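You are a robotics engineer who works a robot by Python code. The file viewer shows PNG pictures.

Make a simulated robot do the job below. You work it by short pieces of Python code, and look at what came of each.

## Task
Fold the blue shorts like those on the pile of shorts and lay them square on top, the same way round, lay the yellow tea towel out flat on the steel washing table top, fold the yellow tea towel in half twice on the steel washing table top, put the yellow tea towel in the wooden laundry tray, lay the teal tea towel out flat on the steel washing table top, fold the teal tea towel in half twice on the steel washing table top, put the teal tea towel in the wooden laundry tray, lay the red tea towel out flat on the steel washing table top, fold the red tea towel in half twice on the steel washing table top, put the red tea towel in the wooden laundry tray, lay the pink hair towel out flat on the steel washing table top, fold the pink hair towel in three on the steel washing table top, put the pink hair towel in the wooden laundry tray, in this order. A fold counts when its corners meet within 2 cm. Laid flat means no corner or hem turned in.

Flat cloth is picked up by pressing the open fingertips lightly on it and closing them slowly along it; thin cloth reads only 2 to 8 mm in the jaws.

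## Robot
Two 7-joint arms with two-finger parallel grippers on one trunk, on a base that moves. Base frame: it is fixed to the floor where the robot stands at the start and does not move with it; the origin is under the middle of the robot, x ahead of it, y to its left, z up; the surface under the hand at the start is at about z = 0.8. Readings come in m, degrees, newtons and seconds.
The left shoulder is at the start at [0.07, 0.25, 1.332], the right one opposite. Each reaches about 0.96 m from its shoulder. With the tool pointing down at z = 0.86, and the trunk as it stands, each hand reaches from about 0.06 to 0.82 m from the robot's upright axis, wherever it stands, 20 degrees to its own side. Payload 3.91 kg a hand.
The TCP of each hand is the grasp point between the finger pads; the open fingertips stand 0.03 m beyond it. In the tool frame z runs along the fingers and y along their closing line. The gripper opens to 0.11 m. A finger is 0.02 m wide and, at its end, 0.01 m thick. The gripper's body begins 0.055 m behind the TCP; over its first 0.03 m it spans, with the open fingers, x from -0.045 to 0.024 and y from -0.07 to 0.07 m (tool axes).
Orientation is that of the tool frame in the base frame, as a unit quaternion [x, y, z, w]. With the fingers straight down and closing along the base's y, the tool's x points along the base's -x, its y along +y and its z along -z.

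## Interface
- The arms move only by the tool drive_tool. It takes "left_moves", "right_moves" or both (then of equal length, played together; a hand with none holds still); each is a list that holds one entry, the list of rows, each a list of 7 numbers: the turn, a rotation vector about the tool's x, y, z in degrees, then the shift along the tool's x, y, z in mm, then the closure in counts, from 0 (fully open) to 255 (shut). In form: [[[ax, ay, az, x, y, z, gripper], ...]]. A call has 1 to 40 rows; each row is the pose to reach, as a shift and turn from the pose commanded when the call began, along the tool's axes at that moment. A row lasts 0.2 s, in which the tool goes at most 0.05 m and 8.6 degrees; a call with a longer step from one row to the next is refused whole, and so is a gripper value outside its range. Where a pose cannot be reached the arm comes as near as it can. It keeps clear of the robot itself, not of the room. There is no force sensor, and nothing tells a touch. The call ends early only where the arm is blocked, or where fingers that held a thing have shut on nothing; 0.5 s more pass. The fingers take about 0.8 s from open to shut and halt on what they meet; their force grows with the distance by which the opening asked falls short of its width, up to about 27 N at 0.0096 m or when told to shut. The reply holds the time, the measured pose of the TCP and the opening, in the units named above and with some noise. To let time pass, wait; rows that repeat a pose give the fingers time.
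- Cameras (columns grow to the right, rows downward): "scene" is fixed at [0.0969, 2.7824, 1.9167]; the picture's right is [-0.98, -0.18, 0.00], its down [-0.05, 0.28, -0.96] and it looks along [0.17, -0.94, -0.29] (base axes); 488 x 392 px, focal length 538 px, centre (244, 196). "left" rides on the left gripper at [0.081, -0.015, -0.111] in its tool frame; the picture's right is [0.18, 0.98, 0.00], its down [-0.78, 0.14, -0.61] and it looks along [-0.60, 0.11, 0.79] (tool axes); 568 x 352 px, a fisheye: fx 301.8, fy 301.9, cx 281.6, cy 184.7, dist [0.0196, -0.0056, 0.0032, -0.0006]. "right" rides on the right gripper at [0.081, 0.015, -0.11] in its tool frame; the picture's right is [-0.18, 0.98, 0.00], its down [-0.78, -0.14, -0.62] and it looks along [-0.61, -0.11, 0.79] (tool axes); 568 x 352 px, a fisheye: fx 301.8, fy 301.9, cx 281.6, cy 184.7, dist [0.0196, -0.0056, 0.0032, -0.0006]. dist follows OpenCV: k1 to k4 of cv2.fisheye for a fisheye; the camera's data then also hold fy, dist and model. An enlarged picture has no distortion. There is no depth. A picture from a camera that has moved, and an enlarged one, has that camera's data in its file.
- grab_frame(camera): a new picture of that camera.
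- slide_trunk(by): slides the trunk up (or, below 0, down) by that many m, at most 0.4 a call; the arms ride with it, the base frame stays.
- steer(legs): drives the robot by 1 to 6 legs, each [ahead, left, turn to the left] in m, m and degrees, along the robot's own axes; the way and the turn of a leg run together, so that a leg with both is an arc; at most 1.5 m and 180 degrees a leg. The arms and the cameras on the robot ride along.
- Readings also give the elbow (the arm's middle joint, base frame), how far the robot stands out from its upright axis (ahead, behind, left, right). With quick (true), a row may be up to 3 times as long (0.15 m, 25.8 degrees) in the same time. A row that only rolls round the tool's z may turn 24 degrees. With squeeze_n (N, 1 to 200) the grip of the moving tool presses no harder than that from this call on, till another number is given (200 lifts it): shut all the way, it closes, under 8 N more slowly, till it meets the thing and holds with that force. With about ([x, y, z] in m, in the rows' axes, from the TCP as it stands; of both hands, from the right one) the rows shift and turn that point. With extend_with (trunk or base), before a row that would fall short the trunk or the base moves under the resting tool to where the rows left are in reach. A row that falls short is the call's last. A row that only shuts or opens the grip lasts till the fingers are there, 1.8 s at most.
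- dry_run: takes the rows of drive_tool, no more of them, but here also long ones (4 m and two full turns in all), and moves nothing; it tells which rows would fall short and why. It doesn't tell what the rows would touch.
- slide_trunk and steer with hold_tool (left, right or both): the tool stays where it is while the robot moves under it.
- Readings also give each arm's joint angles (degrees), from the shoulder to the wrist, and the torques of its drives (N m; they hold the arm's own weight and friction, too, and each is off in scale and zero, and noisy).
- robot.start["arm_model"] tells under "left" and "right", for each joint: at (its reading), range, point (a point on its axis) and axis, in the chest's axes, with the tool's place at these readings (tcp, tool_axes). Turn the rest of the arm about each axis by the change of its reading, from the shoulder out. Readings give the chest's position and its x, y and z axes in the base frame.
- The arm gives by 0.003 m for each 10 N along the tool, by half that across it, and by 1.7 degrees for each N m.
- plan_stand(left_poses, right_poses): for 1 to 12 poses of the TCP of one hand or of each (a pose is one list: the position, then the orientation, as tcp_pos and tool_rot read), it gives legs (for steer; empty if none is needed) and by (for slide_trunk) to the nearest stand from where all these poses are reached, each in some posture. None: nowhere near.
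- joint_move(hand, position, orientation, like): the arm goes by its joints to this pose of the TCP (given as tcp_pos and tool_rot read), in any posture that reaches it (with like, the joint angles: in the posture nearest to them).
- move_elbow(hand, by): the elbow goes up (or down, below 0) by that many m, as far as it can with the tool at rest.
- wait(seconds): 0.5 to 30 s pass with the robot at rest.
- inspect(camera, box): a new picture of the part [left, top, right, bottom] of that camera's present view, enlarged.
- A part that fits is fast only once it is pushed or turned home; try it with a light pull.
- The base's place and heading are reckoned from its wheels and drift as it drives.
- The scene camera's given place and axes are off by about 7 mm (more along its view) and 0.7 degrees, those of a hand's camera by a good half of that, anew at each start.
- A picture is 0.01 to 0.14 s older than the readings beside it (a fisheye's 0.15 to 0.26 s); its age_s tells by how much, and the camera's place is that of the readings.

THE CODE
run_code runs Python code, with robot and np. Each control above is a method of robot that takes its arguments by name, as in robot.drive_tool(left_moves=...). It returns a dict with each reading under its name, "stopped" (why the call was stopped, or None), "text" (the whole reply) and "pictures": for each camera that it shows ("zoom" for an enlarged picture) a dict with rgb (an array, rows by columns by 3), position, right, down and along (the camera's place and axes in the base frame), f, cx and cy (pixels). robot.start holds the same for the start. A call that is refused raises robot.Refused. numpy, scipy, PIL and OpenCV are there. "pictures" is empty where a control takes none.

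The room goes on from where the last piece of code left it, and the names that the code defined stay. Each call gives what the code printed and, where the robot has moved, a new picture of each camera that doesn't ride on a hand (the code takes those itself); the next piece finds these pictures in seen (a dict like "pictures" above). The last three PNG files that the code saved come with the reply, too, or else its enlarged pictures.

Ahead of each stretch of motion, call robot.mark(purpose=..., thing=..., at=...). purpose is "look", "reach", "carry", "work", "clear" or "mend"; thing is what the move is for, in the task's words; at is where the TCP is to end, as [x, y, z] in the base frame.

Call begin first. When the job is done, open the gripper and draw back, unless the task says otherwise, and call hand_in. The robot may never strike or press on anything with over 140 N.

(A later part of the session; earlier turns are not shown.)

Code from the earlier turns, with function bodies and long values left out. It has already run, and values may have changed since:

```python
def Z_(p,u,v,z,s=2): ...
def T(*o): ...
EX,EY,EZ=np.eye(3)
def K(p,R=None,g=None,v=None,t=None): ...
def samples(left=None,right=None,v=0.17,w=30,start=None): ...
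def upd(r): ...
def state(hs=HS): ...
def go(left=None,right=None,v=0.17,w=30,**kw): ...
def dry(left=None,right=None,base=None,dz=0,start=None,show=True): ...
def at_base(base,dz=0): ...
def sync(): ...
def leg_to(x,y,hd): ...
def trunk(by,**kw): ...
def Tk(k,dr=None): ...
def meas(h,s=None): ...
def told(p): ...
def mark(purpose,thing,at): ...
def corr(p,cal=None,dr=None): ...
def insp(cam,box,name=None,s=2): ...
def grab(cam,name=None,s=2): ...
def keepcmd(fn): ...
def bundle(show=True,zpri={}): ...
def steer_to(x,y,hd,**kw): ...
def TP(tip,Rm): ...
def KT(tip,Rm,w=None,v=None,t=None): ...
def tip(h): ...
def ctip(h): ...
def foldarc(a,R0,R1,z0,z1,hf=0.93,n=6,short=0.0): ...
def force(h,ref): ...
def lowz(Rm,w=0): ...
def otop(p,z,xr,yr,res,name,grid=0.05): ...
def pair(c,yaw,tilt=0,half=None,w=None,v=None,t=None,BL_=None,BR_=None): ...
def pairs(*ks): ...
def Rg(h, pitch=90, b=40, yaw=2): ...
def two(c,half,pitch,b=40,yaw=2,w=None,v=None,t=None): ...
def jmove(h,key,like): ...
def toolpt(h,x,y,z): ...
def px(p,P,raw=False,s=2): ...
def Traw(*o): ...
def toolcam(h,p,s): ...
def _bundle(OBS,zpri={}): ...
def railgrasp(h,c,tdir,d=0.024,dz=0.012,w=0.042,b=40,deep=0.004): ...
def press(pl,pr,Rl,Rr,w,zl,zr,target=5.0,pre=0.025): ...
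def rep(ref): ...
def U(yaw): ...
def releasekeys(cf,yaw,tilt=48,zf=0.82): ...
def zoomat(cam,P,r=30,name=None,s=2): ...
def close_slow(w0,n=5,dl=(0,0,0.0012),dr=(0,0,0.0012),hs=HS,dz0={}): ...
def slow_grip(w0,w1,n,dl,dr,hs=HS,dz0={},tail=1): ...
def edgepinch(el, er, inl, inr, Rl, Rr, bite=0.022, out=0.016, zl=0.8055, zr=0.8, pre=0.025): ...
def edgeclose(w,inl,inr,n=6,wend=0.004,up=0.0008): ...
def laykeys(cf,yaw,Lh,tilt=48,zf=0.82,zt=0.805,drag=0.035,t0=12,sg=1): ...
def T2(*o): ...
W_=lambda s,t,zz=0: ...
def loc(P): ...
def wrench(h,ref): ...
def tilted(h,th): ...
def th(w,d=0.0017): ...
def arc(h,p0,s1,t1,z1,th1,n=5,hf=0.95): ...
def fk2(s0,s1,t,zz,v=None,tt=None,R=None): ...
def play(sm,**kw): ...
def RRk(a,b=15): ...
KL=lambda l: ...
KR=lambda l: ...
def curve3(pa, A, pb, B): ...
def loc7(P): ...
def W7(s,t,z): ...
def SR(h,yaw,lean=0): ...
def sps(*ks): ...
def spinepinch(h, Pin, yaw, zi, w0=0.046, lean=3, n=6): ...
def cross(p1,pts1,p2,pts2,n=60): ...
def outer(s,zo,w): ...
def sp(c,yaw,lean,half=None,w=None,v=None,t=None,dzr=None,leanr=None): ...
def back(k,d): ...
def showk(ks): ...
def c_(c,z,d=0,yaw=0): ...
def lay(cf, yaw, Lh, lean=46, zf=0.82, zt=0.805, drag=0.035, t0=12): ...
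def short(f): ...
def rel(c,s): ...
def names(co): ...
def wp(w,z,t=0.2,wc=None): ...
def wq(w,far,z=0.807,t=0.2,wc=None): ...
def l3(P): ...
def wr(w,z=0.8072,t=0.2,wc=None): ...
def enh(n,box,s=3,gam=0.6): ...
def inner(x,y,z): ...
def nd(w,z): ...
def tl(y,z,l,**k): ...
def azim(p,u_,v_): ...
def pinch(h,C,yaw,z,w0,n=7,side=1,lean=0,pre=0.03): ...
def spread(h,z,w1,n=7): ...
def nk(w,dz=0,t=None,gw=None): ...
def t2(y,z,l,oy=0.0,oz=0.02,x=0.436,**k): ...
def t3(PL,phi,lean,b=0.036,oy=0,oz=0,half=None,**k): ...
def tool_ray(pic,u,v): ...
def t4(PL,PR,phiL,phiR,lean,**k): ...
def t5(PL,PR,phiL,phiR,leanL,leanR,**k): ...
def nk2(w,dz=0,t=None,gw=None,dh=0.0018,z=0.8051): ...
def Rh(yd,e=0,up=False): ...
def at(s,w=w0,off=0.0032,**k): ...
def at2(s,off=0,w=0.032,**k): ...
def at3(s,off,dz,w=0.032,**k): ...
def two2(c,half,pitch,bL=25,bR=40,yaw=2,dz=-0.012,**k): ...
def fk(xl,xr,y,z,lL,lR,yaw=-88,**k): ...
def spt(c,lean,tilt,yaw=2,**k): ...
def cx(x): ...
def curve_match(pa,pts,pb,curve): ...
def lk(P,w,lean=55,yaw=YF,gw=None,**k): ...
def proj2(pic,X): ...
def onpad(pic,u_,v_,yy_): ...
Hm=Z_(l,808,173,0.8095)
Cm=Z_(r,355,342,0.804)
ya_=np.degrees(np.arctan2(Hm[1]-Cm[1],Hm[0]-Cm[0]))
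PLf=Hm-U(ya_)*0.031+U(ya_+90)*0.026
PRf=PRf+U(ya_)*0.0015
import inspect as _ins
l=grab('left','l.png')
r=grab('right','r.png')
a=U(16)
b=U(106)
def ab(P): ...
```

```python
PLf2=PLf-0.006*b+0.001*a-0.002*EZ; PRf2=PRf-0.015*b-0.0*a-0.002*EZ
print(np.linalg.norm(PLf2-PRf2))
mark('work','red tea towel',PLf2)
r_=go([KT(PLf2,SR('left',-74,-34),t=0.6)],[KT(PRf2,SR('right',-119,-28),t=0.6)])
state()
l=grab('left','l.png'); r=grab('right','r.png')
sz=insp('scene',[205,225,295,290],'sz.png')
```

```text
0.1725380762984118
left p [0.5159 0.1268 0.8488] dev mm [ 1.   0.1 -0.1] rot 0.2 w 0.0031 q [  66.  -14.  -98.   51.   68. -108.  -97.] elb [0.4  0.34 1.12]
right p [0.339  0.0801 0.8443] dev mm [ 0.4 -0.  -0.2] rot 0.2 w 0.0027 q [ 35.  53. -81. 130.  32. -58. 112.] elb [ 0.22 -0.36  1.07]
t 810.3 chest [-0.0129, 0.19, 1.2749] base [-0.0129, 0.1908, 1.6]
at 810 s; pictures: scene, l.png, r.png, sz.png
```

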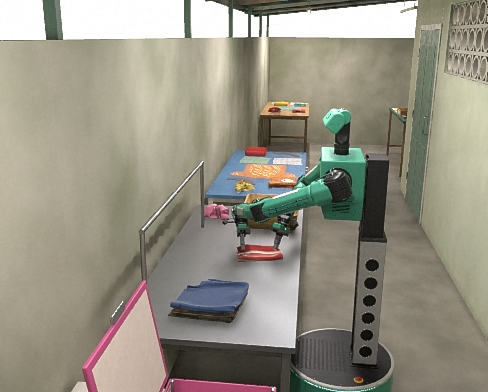

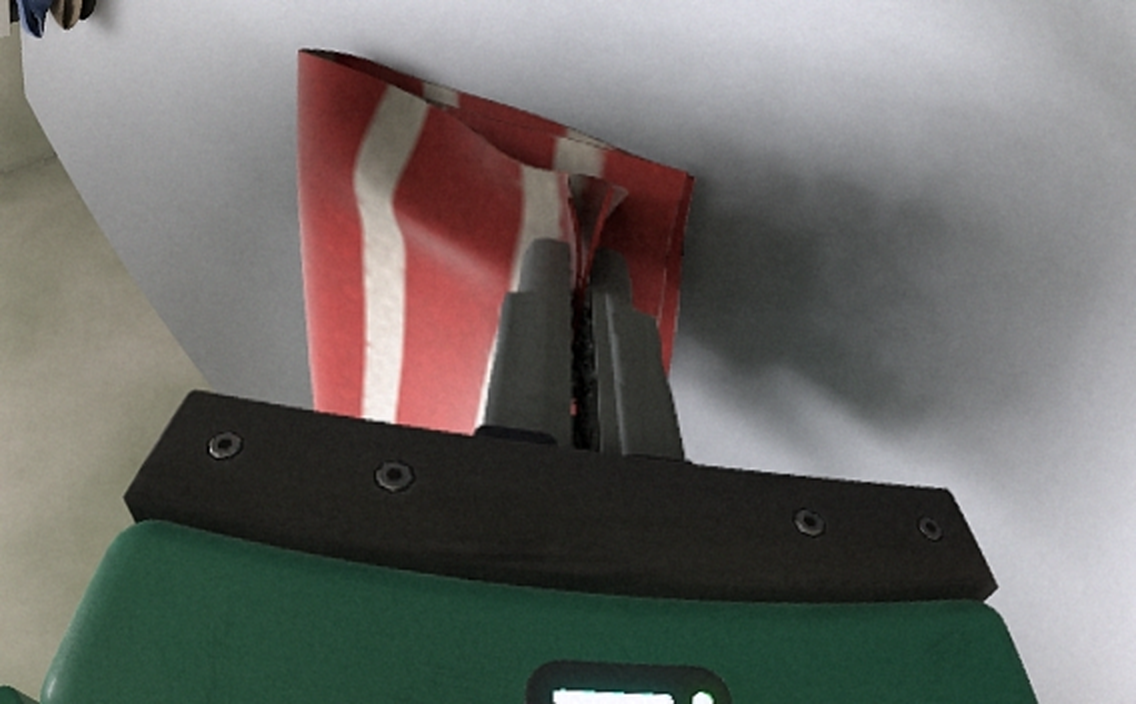

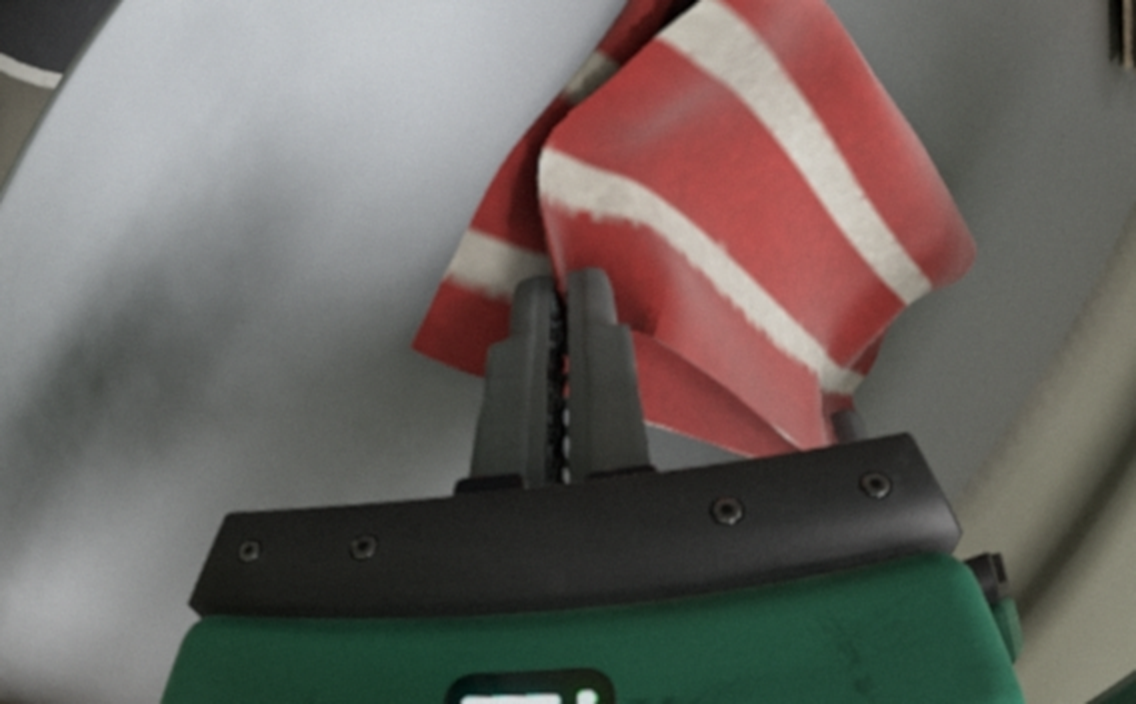

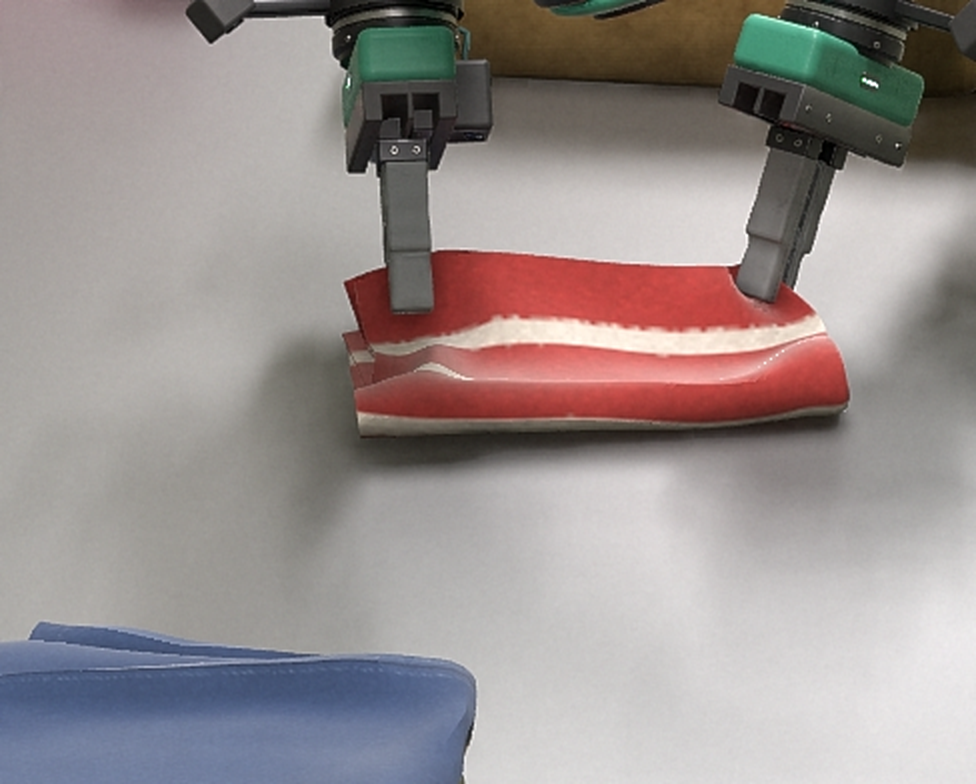

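```python
for nm,uv,z in [('stat corner',(693,177),0.8095),('stat s1 a',(604,148),0.8095),('stat s1 b',(556,137),0.8095),('top s1 a',(558,170),0.818),('top s1 b',(522,165),0.816),('spine',(299,51),0.82),('held c1',(570,175),0.838),('held c2',(628,189),0.838)]:
    P=Z_(l,*uv,z); print(nm,P,ab(P))
for nm,uv,z in [('stat corner',(413,346),0.804),('stat s1 a',(447,276),0.804),('stat s1 b',(470,229),0.804),('top s1 a',(541,195),0.813),('top s1 b',(546,147),0.811),('stat s2 a',(560,95),0.804),('stat s2 b',(594,52),0.804),('top s2 a',(660,38),0.82)]:
    P=Z_(r,*uv,z); print(nm,P,ab(P))
print(ab(PLf2),ab(PRf2))
sz2=insp('scene',[262,238,292,268],'sz2.png')
```

```text
stat corner [0.5464 0.1331 0.8095] [0.002  0.0006]
stat s1 a [0.5382 0.1572 0.8095] [0.0008 0.0261]
stat s1 b [0.5326 0.1712 0.8095] [-0.0008  0.0411]
top s1 a [0.5293 0.1623 0.818 ] [-0.0064  0.0334]
top s1 b [0.5227 0.1737 0.816 ] [-0.0095  0.0462]
spine [0.5102 0.2765 0.82  ] [0.0067 0.1485]
held c1 [0.5409 0.1497 0.838 ] [0.0013 0.0181]
held c2 [0.5466 0.1366 0.838 ] [0.0032 0.004 ]
stat corner [0.3262 0.0549 0.804 ] [-0.2312 -0.0138]
stat s1 a [0.3198 0.0762 0.804 ] [-0.2315  0.0084]
stat s1 b [0.3154 0.0897 0.804 ] [-0.232   0.0226]
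top s1 a [0.3194 0.1085 0.813 ] [-0.223   0.0396]
top s1 b [0.3118 0.1183 0.811 ] [-0.2276  0.0511]
stat s2 a [0.3073 0.1321 0.804 ] [-0.228   0.0656]
stat s2 b [0.3052 0.1474 0.804 ] [-0.2259  0.0808]
top s2 a [0.3081 0.1579 0.82  ] [-0.2202  0.0902]
[-0.03  0.02] [-0.2024  0.017 ]
at 810 s; pictures: sz2.png
```

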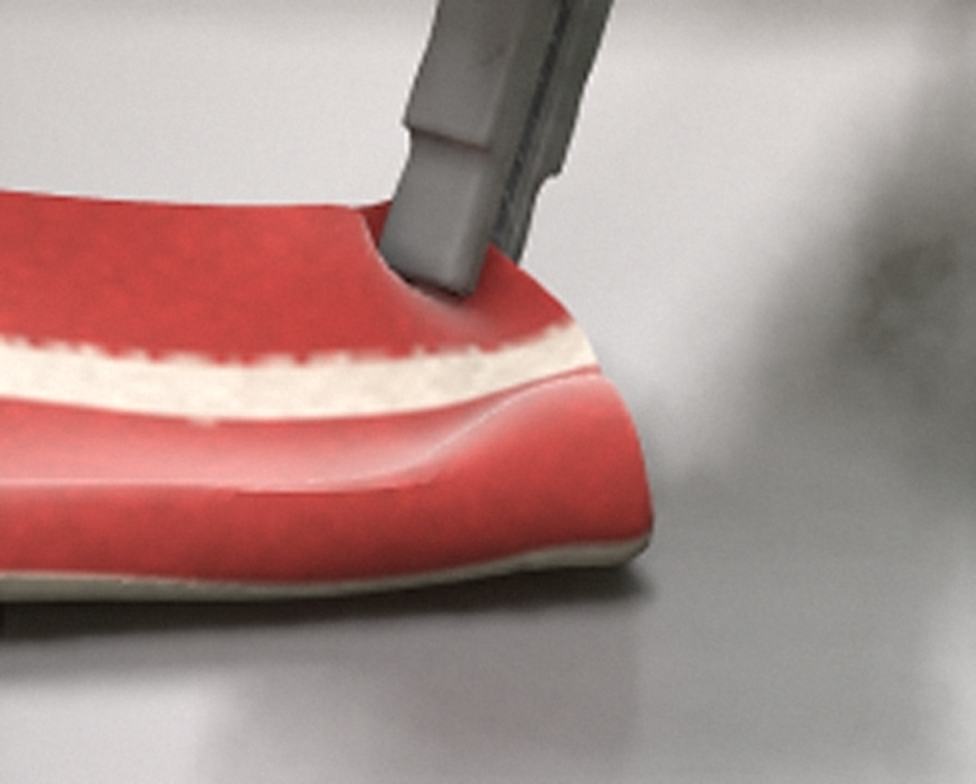

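```python
RL=SR('left',-74,-34); RR=SR('right',-119,-28)
PLf3=PLf2-0.008*b+0.002*a; PRf3=PRf2-0.018*b+0.001*a
L=[KT(PLf2+0.002*b+0.028*EZ,RL,t=0.6),KT(PLf2-0.006*b+0.002*a+0.026*EZ,RL,t=0.6),KT(PLf3+0.001*EZ,RL,t=0.8)]
R_=[KT(PRf2+0.002*b+0.034*EZ,RR,t=0.6),KT(PRf2-0.015*b+0.001*a+0.03*EZ,RR,t=0.6),KT(PRf3+0.001*EZ,RR,t=0.8)]
print(np.linalg.norm(PLf3-PRf3))
mark('work','red tea towel',PLf3)
r_=go(L,R_)
state()
l=grab('left','l.png'); r=grab('right','r.png')
sz=insp('scene',[205,225,295,290],'sz.png')
```

```text
0.17399796966335038
left p [0.5199 0.1195 0.8503] dev mm [ 0.8 -0.1  0.4] rot 0.2 w 0.0027 q [  68.  -16. -101.   48.   72. -106.  -98.] elb [0.4  0.33 1.13]
right p [0.3447 0.063  0.8451] dev mm [ 0.2 -0.1 -0.4] rot 0.2 w 0.0027 q [ 36.  55. -81. 130.  34. -55. 110.] elb [ 0.21 -0.37  1.08]
t 813.4 chest [-0.013, 0.1893, 1.2745] base [-0.0129, 0.1907, 1.6]
at 813 s; pictures: scene, l.png, r.png, sz.png
```

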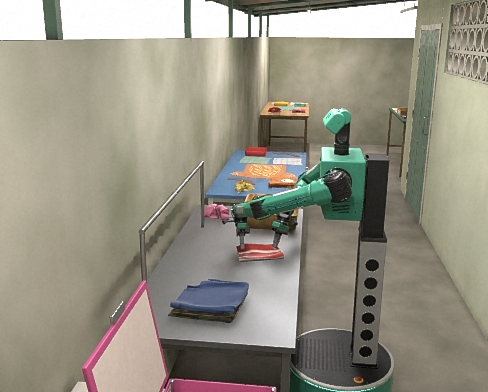

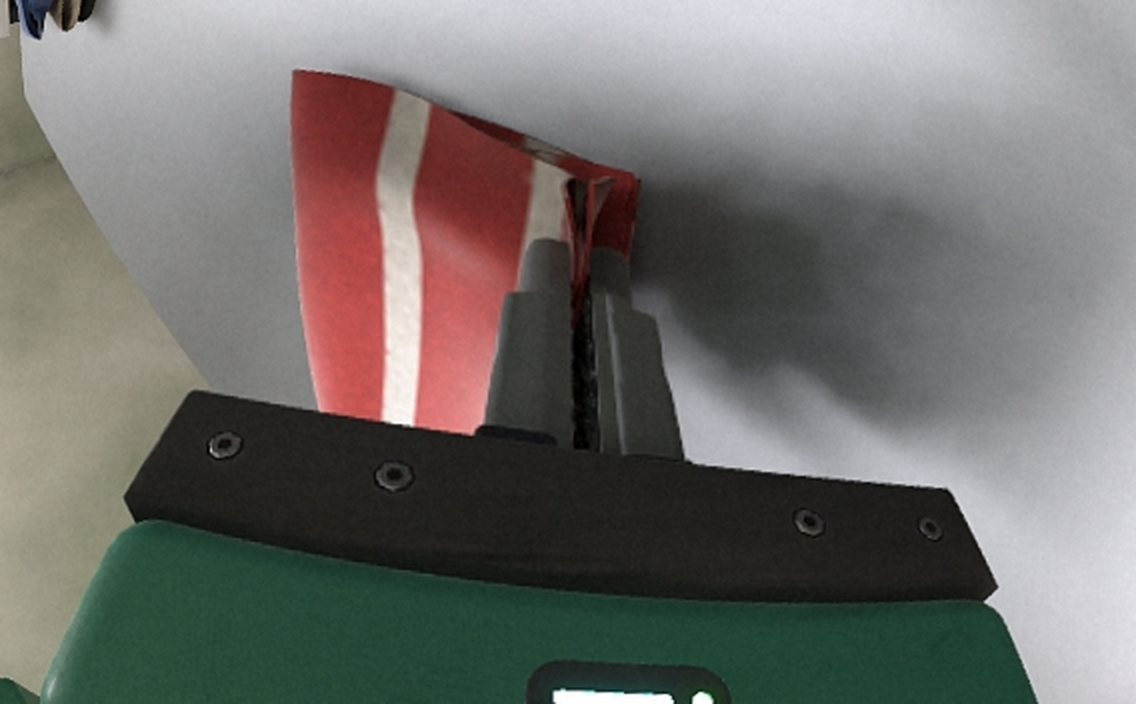

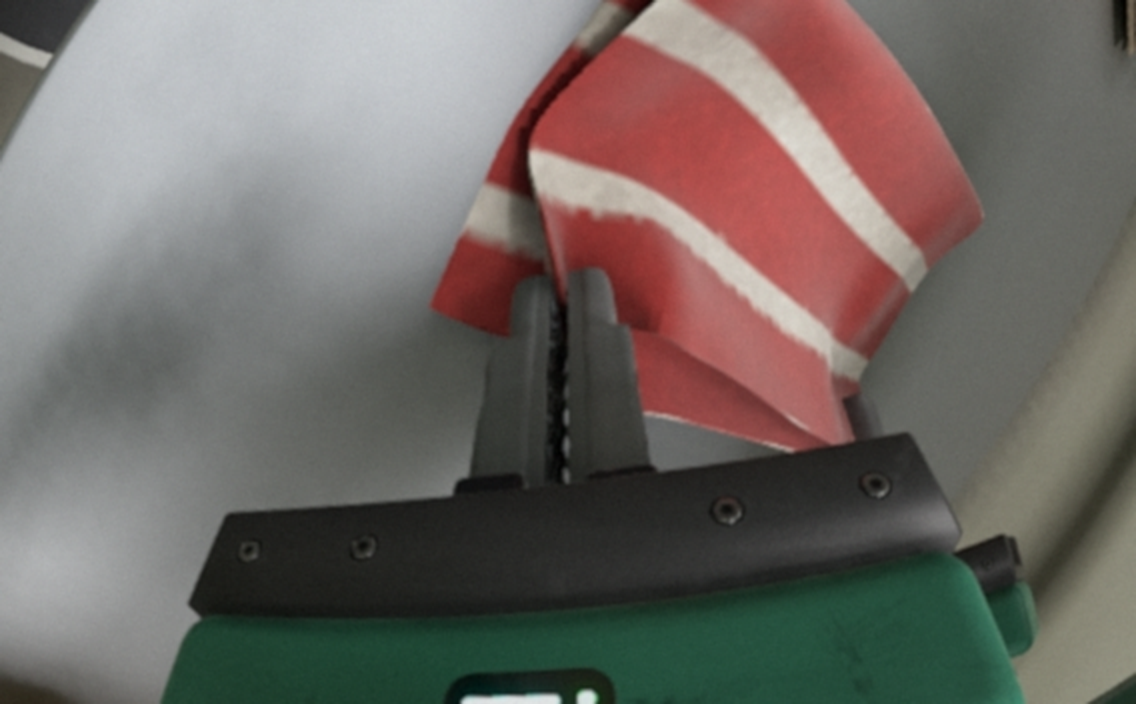

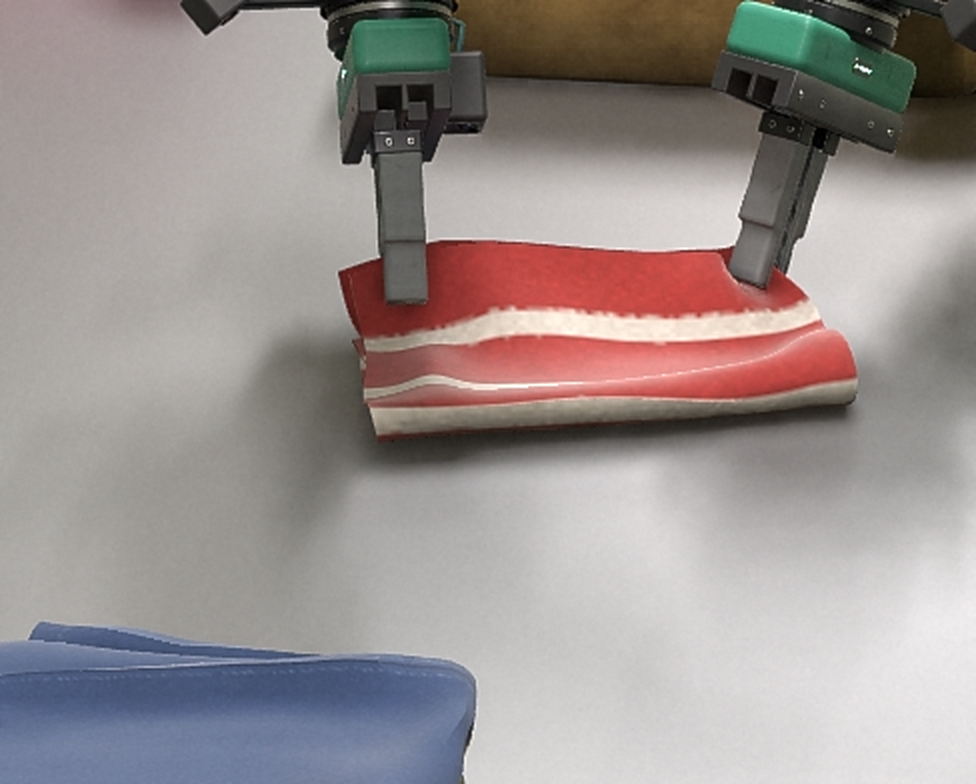

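```python
for nm,uv,z in [('stat corner',(639,178),0.8095),('stat s1 a',(566,155),0.8095),('stat s1 b',(524,137),0.8095),('top s1 a',(566,175),0.818),('top s1 b',(532,158),0.816),('spine',(294,71),0.82),('held c1',(568,180),0.838),('held c2',(612,179),0.838)]:
    P=Z_(l,*uv,z); print(nm,P,ab(P))
for nm,uv,z in [('stat corner',(431,307),0.804),('stat s1 a',(463,233),0.804),('stat s1 b',(486,182),0.804),('top s1 a',(538,195),0.813),('top s1 b',(531,150),0.811),('stat s2 a',(575,46),0.804),('stat s2 b',(607,2),0.804),('top s2 a',(624,35),0.82)]:
    P=Z_(r,*uv,z); print(nm,P,ab(P))
print(ab(PLf3),ab(PRf3))
lz=insp('left',[240,40,380,140],'lz.png')
```

```text
stat corner [0.5404 0.1381 0.8095] [-0.0023  0.0071]
stat s1 a [0.533  0.1596 0.8095] [-0.0036  0.0299]
stat s1 b [0.5297 0.1741 0.8095] [-0.0027  0.0447]
top s1 a [0.5325 0.1531 0.818 ] [-0.0058  0.0237]
top s1 b [0.5294 0.1654 0.816 ] [-0.0055  0.0364]
spine [0.5044 0.2721 0.82  ] [-0.      0.1458]
held c1 [0.5426 0.1431 0.838 ] [0.0011 0.0113]
held c2 [0.5493 0.1341 0.838 ] [0.0051 0.0009]
stat corner [0.3284 0.0495 0.804 ] [-0.2306 -0.0196]
stat s1 a [0.3206 0.0705 0.804 ] [-0.2323  0.0027]
stat s1 b [0.3154 0.0846 0.804 ] [-0.2334  0.0177]
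top s1 a [0.3247 0.0909 0.813 ] [-0.2227  0.0212]
top s1 b [0.3153 0.0979 0.811 ] [-0.2299  0.0305]
stat s2 a [0.3061 0.1273 0.804 ] [-0.2306  0.0613]
stat s2 b [0.303  0.1426 0.804 ] [-0.2294  0.0769]
top s2 a [0.3066 0.1333 0.82  ] [-0.2284  0.067 ]
[-0.028  0.012] [-0.2014 -0.001 ]
at 813 s; pictures: lz.png
```

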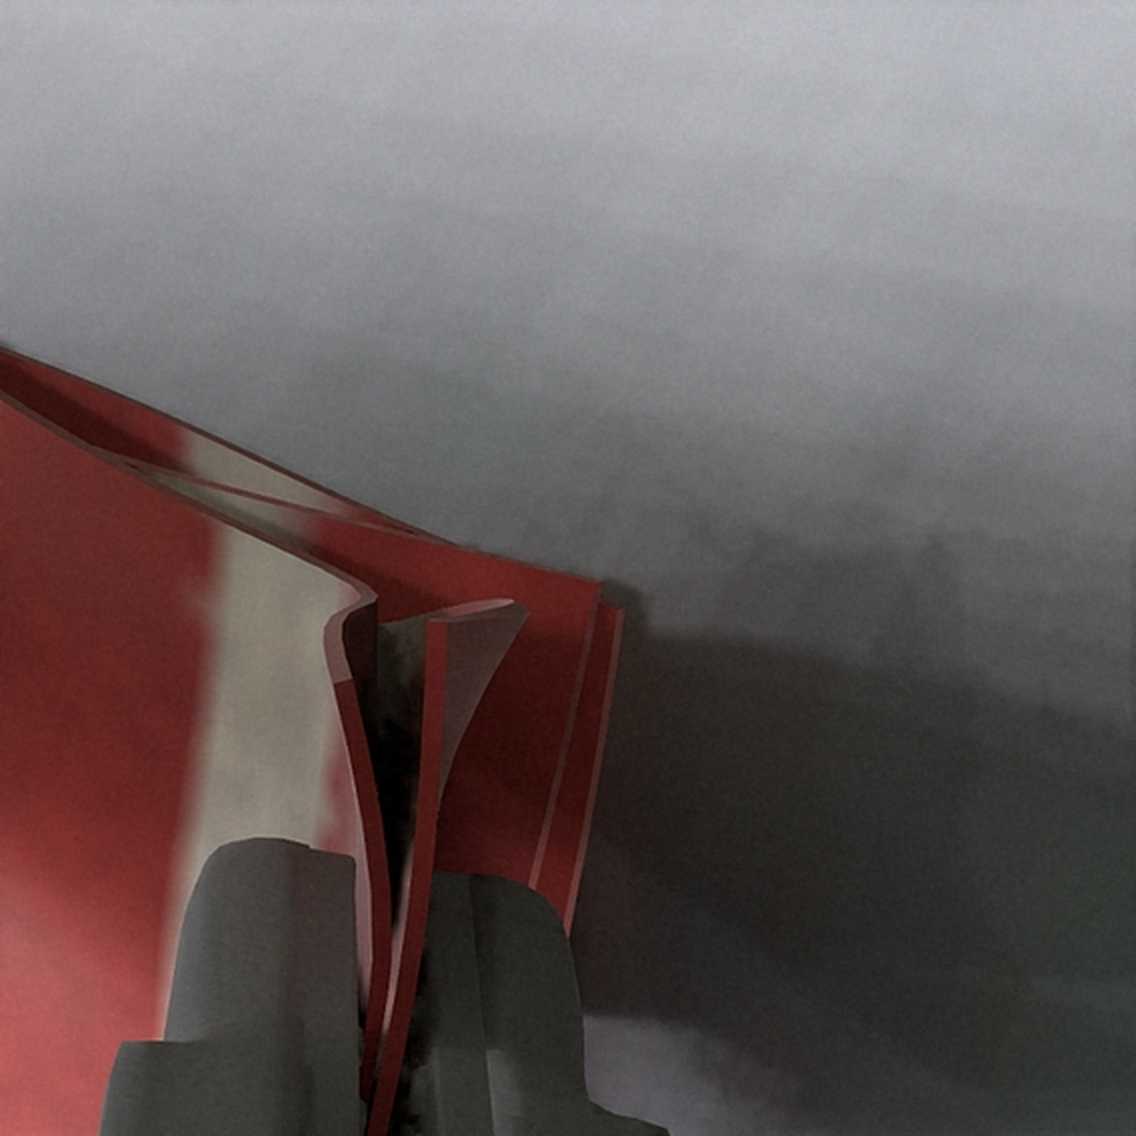

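```python
PLf4=PLf3+0.012*b-0.0015*a
L=[KT(PLf3+0.013*b-0.003*a+0.02*EZ,RL,t=0.8),KT(PLf4+0.001*EZ,RL,t=0.8)]
R_=[KT(PRf3+0.008*EZ+0.001*b,RR,t=0.8),KT(PRf3+0.001*EZ,RR,t=0.8)]
print(np.linalg.norm(PLf4-PRf3))
mark('mend','red tea towel',PLf4)
r_=go(L,R_)
l=grab('left','l.png'); r=grab('right','r.png')
lz=insp('left',[240,40,380,140],'lz.png')
```

```text
0.17382010680196486
at 815 s; pictures: scene, l.png, r.png, lz.png
```

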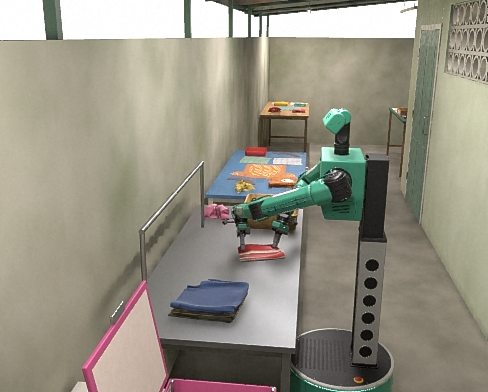

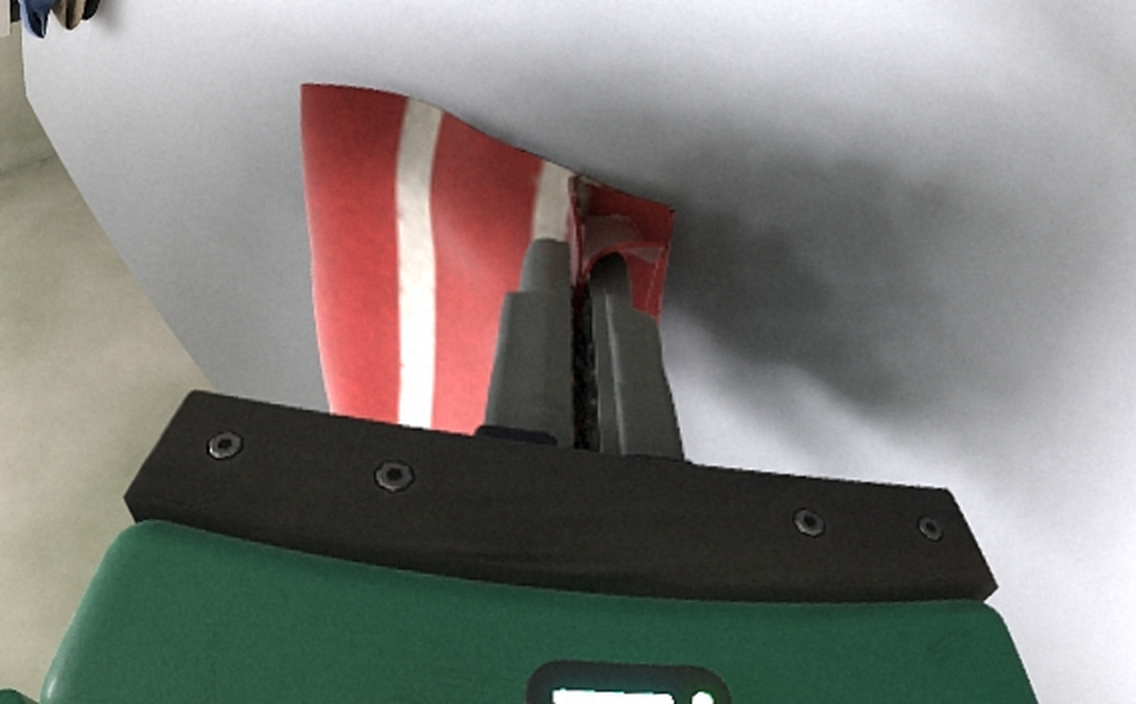

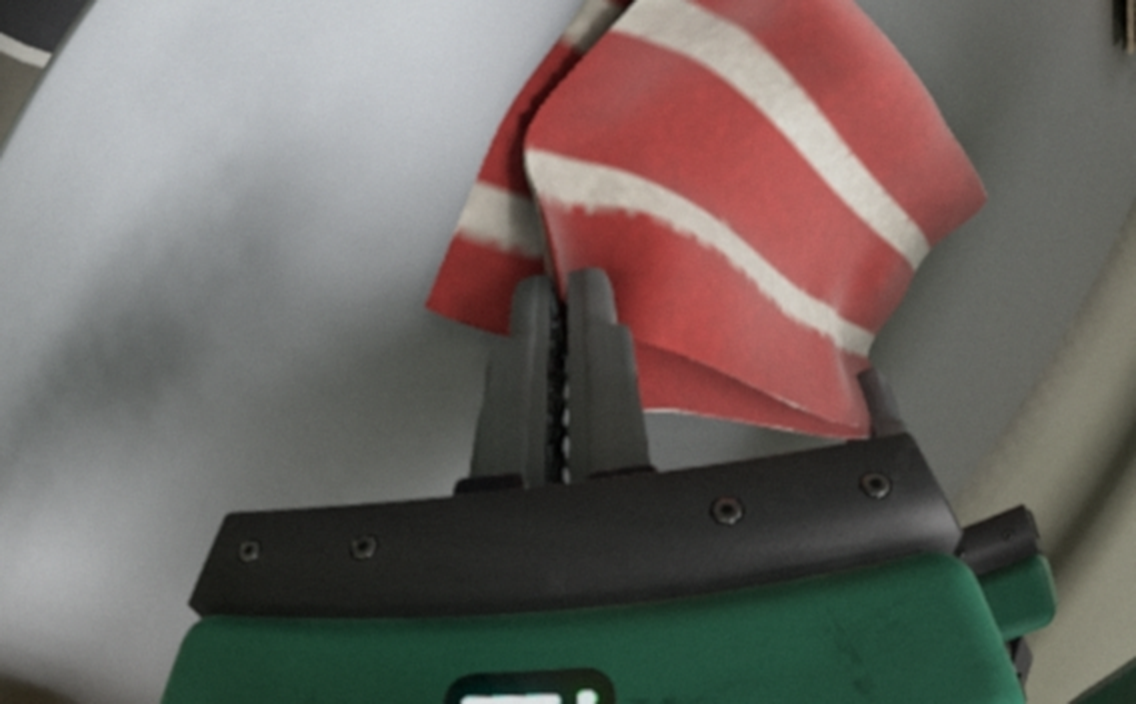

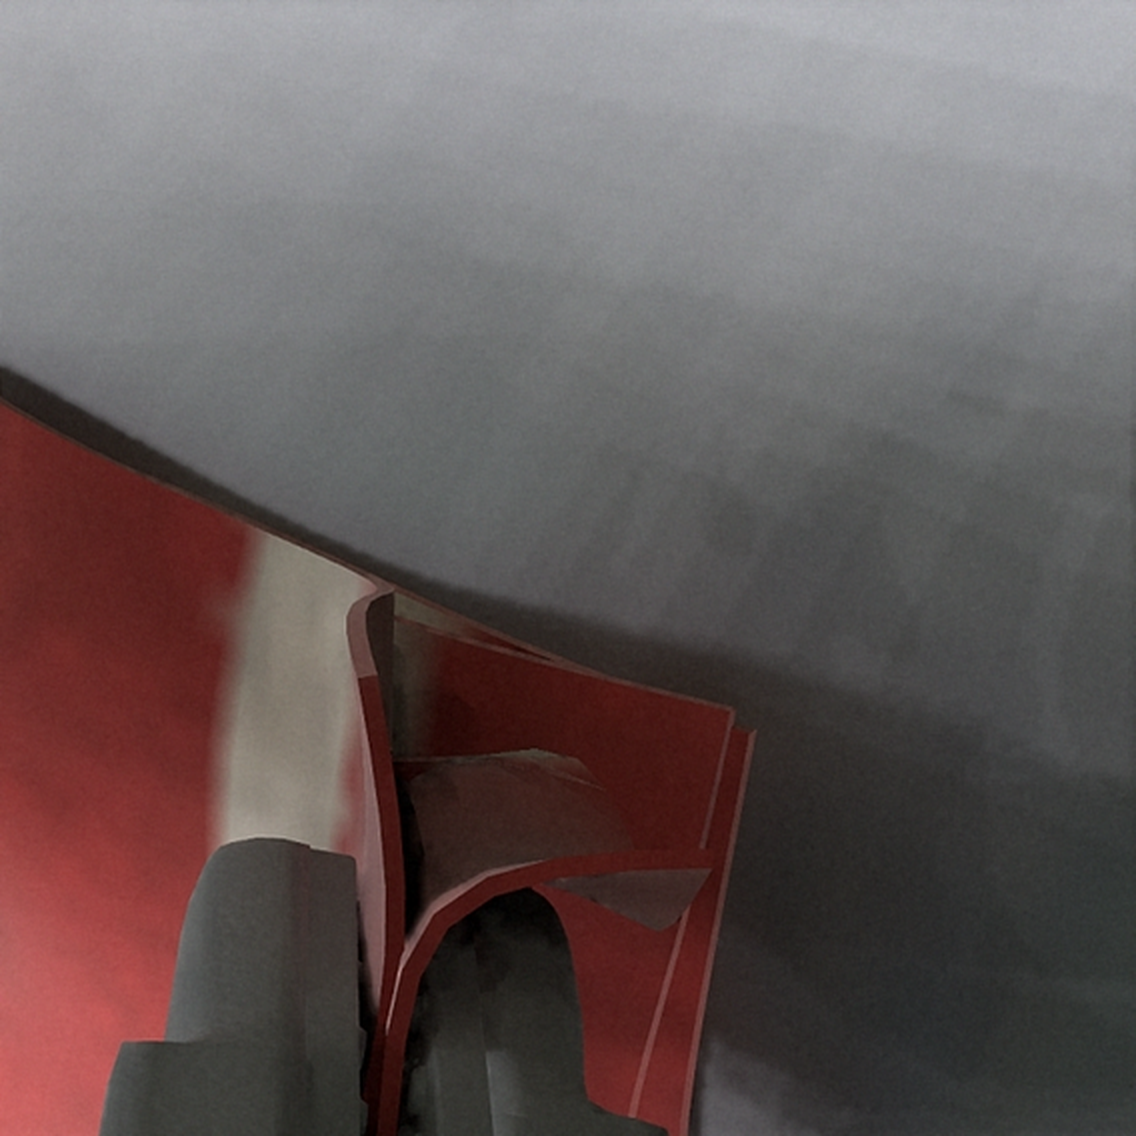

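```python
for nm,uv,z in [('stat corner',(674,211),0.8095),('stat s1 a',(598,188),0.8095),('top s1 a',(570,172),0.82),('top s1 b',(543,160),0.817),('spine',(302,85),0.82),('held c1',(571,180),0.838),('held c2',(660,249),0.835)]:
    P=Z_(l,*uv,z); print(nm,P,ab(P))
for nm,uv,z in [('stat corner',(426,306),0.804),('stat s1 a',(457,232),0.804),('stat s1 b',(477,180),0.804),('top s1 a',(536,193),0.813),('top s1 b',(526,148),0.811),('stat s2 a',(562,38),0.804),('top s2 a',(613,30),0.82)]:
    P=Z_(r,*uv,z); print(nm,P,ab(P))
print(ab(PLf4),ab(PRf3))
sz=insp('scene',[205,225,295,290],'sz.png')
sz2=insp('scene',[228,238,258,268],'sz2.png')
rz=insp('right',[380,130,500,230],'rz.png')
```

```text
stat corner [0.5347 0.1374 0.8095] [-0.008  0.008]
stat s1 a [0.5264 0.1585 0.8095] [-0.0102  0.0306]
top s1 a [0.5307 0.1633 0.82  ] [-0.0047  0.034 ]
top s1 b [0.5271 0.1733 0.817 ] [-0.0054  0.0446]
spine [0.4974 0.277  0.82  ] [-0.0055  0.1525]
held c1 [0.5387 0.1542 0.838 ] [0.0005 0.0231]
held c2 [0.5372 0.1297 0.835 ] [-0.0077 -0.0001]
stat corner [0.3278 0.0487 0.804 ] [-0.2314 -0.0202]
stat s1 a [0.3199 0.0695 0.804 ] [-0.2333  0.002 ]
stat s1 b [0.3139 0.0832 0.804 ] [-0.2353  0.0168]
top s1 a [0.3247 0.0908 0.813 ] [-0.2228  0.0211]
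top s1 b [0.3146 0.0972 0.811 ] [-0.2307  0.0301]
stat s2 a [0.3026 0.1258 0.804 ] [-0.2344  0.0609]
top s2 a [0.3043 0.1317 0.82  ] [-0.2311  0.066 ]
[-0.0295  0.024 ] [-0.2014 -0.001 ]
at 815 s; pictures: sz.png, sz2.png, rz.png
```

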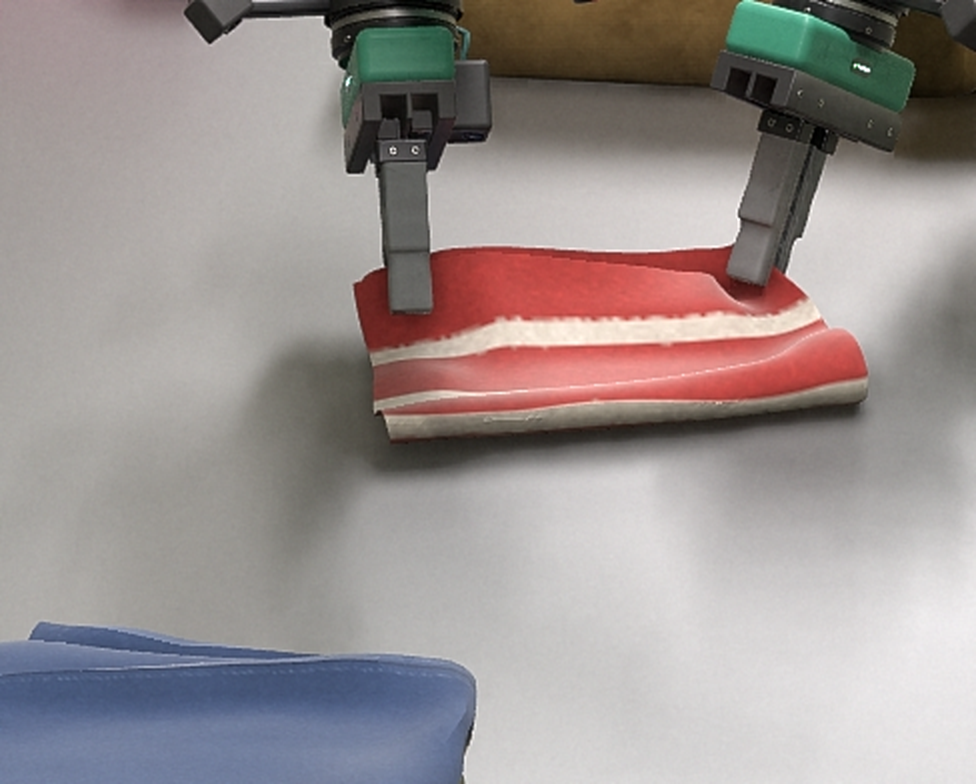

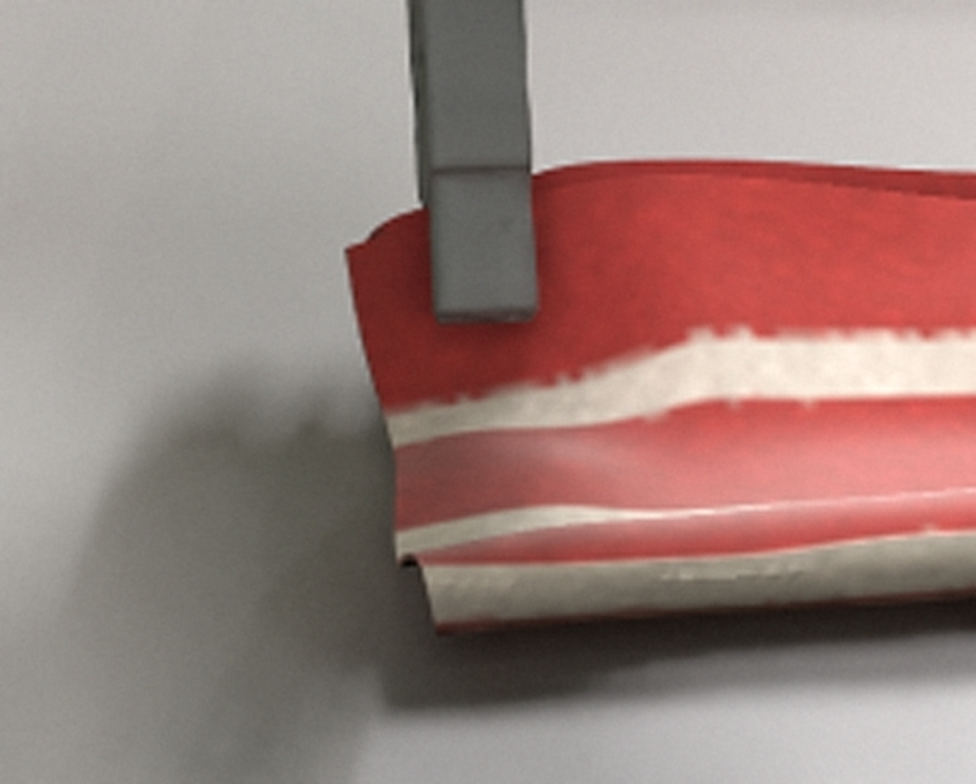

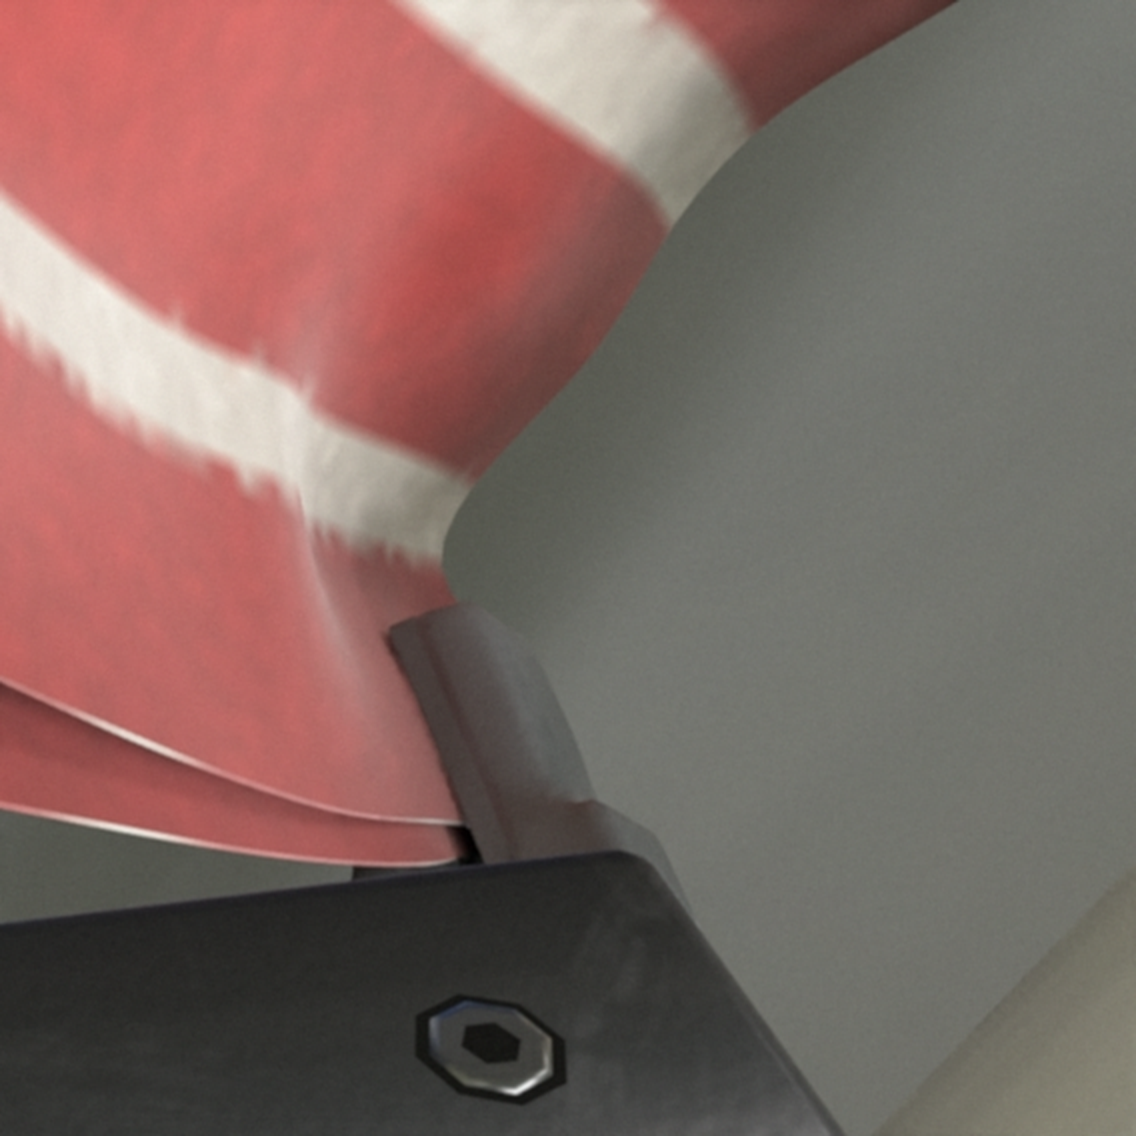

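```python
PLf5=PLf4+0.001*b-0.001*a
L=[KT(PLf4+0.012*b-0.003*a+0.036*EZ,RL,t=0.8),KT(PLf5+0.003*b+0.016*EZ,SR('left',-74,-36),t=0.6),KT(PLf5+0.003*EZ,SR('left',-74,-38),t=0.6)]
R_=[KT(PRf3+0.014*EZ+0.003*b,RR,t=0.8),KT(PRf3+0.006*EZ+0.001*b,RR,t=0.6),KT(PRf3+0.001*EZ,RR,t=0.6)]
d_=dry(L,R_,show=False); print(d_['text'][:200])
if 'every row' in d_['text']:
    mark('mend','red tea towel',PLf5)
    r_=go(L,R_)
    l=grab('left','l.png'); r=grab('right','r.png')
    lz=insp('left',[240,40,380,140],'lz.png')
```

```text
every row is in reach
at 818 s; pictures: scene, l.png, r.png, lz.png
```

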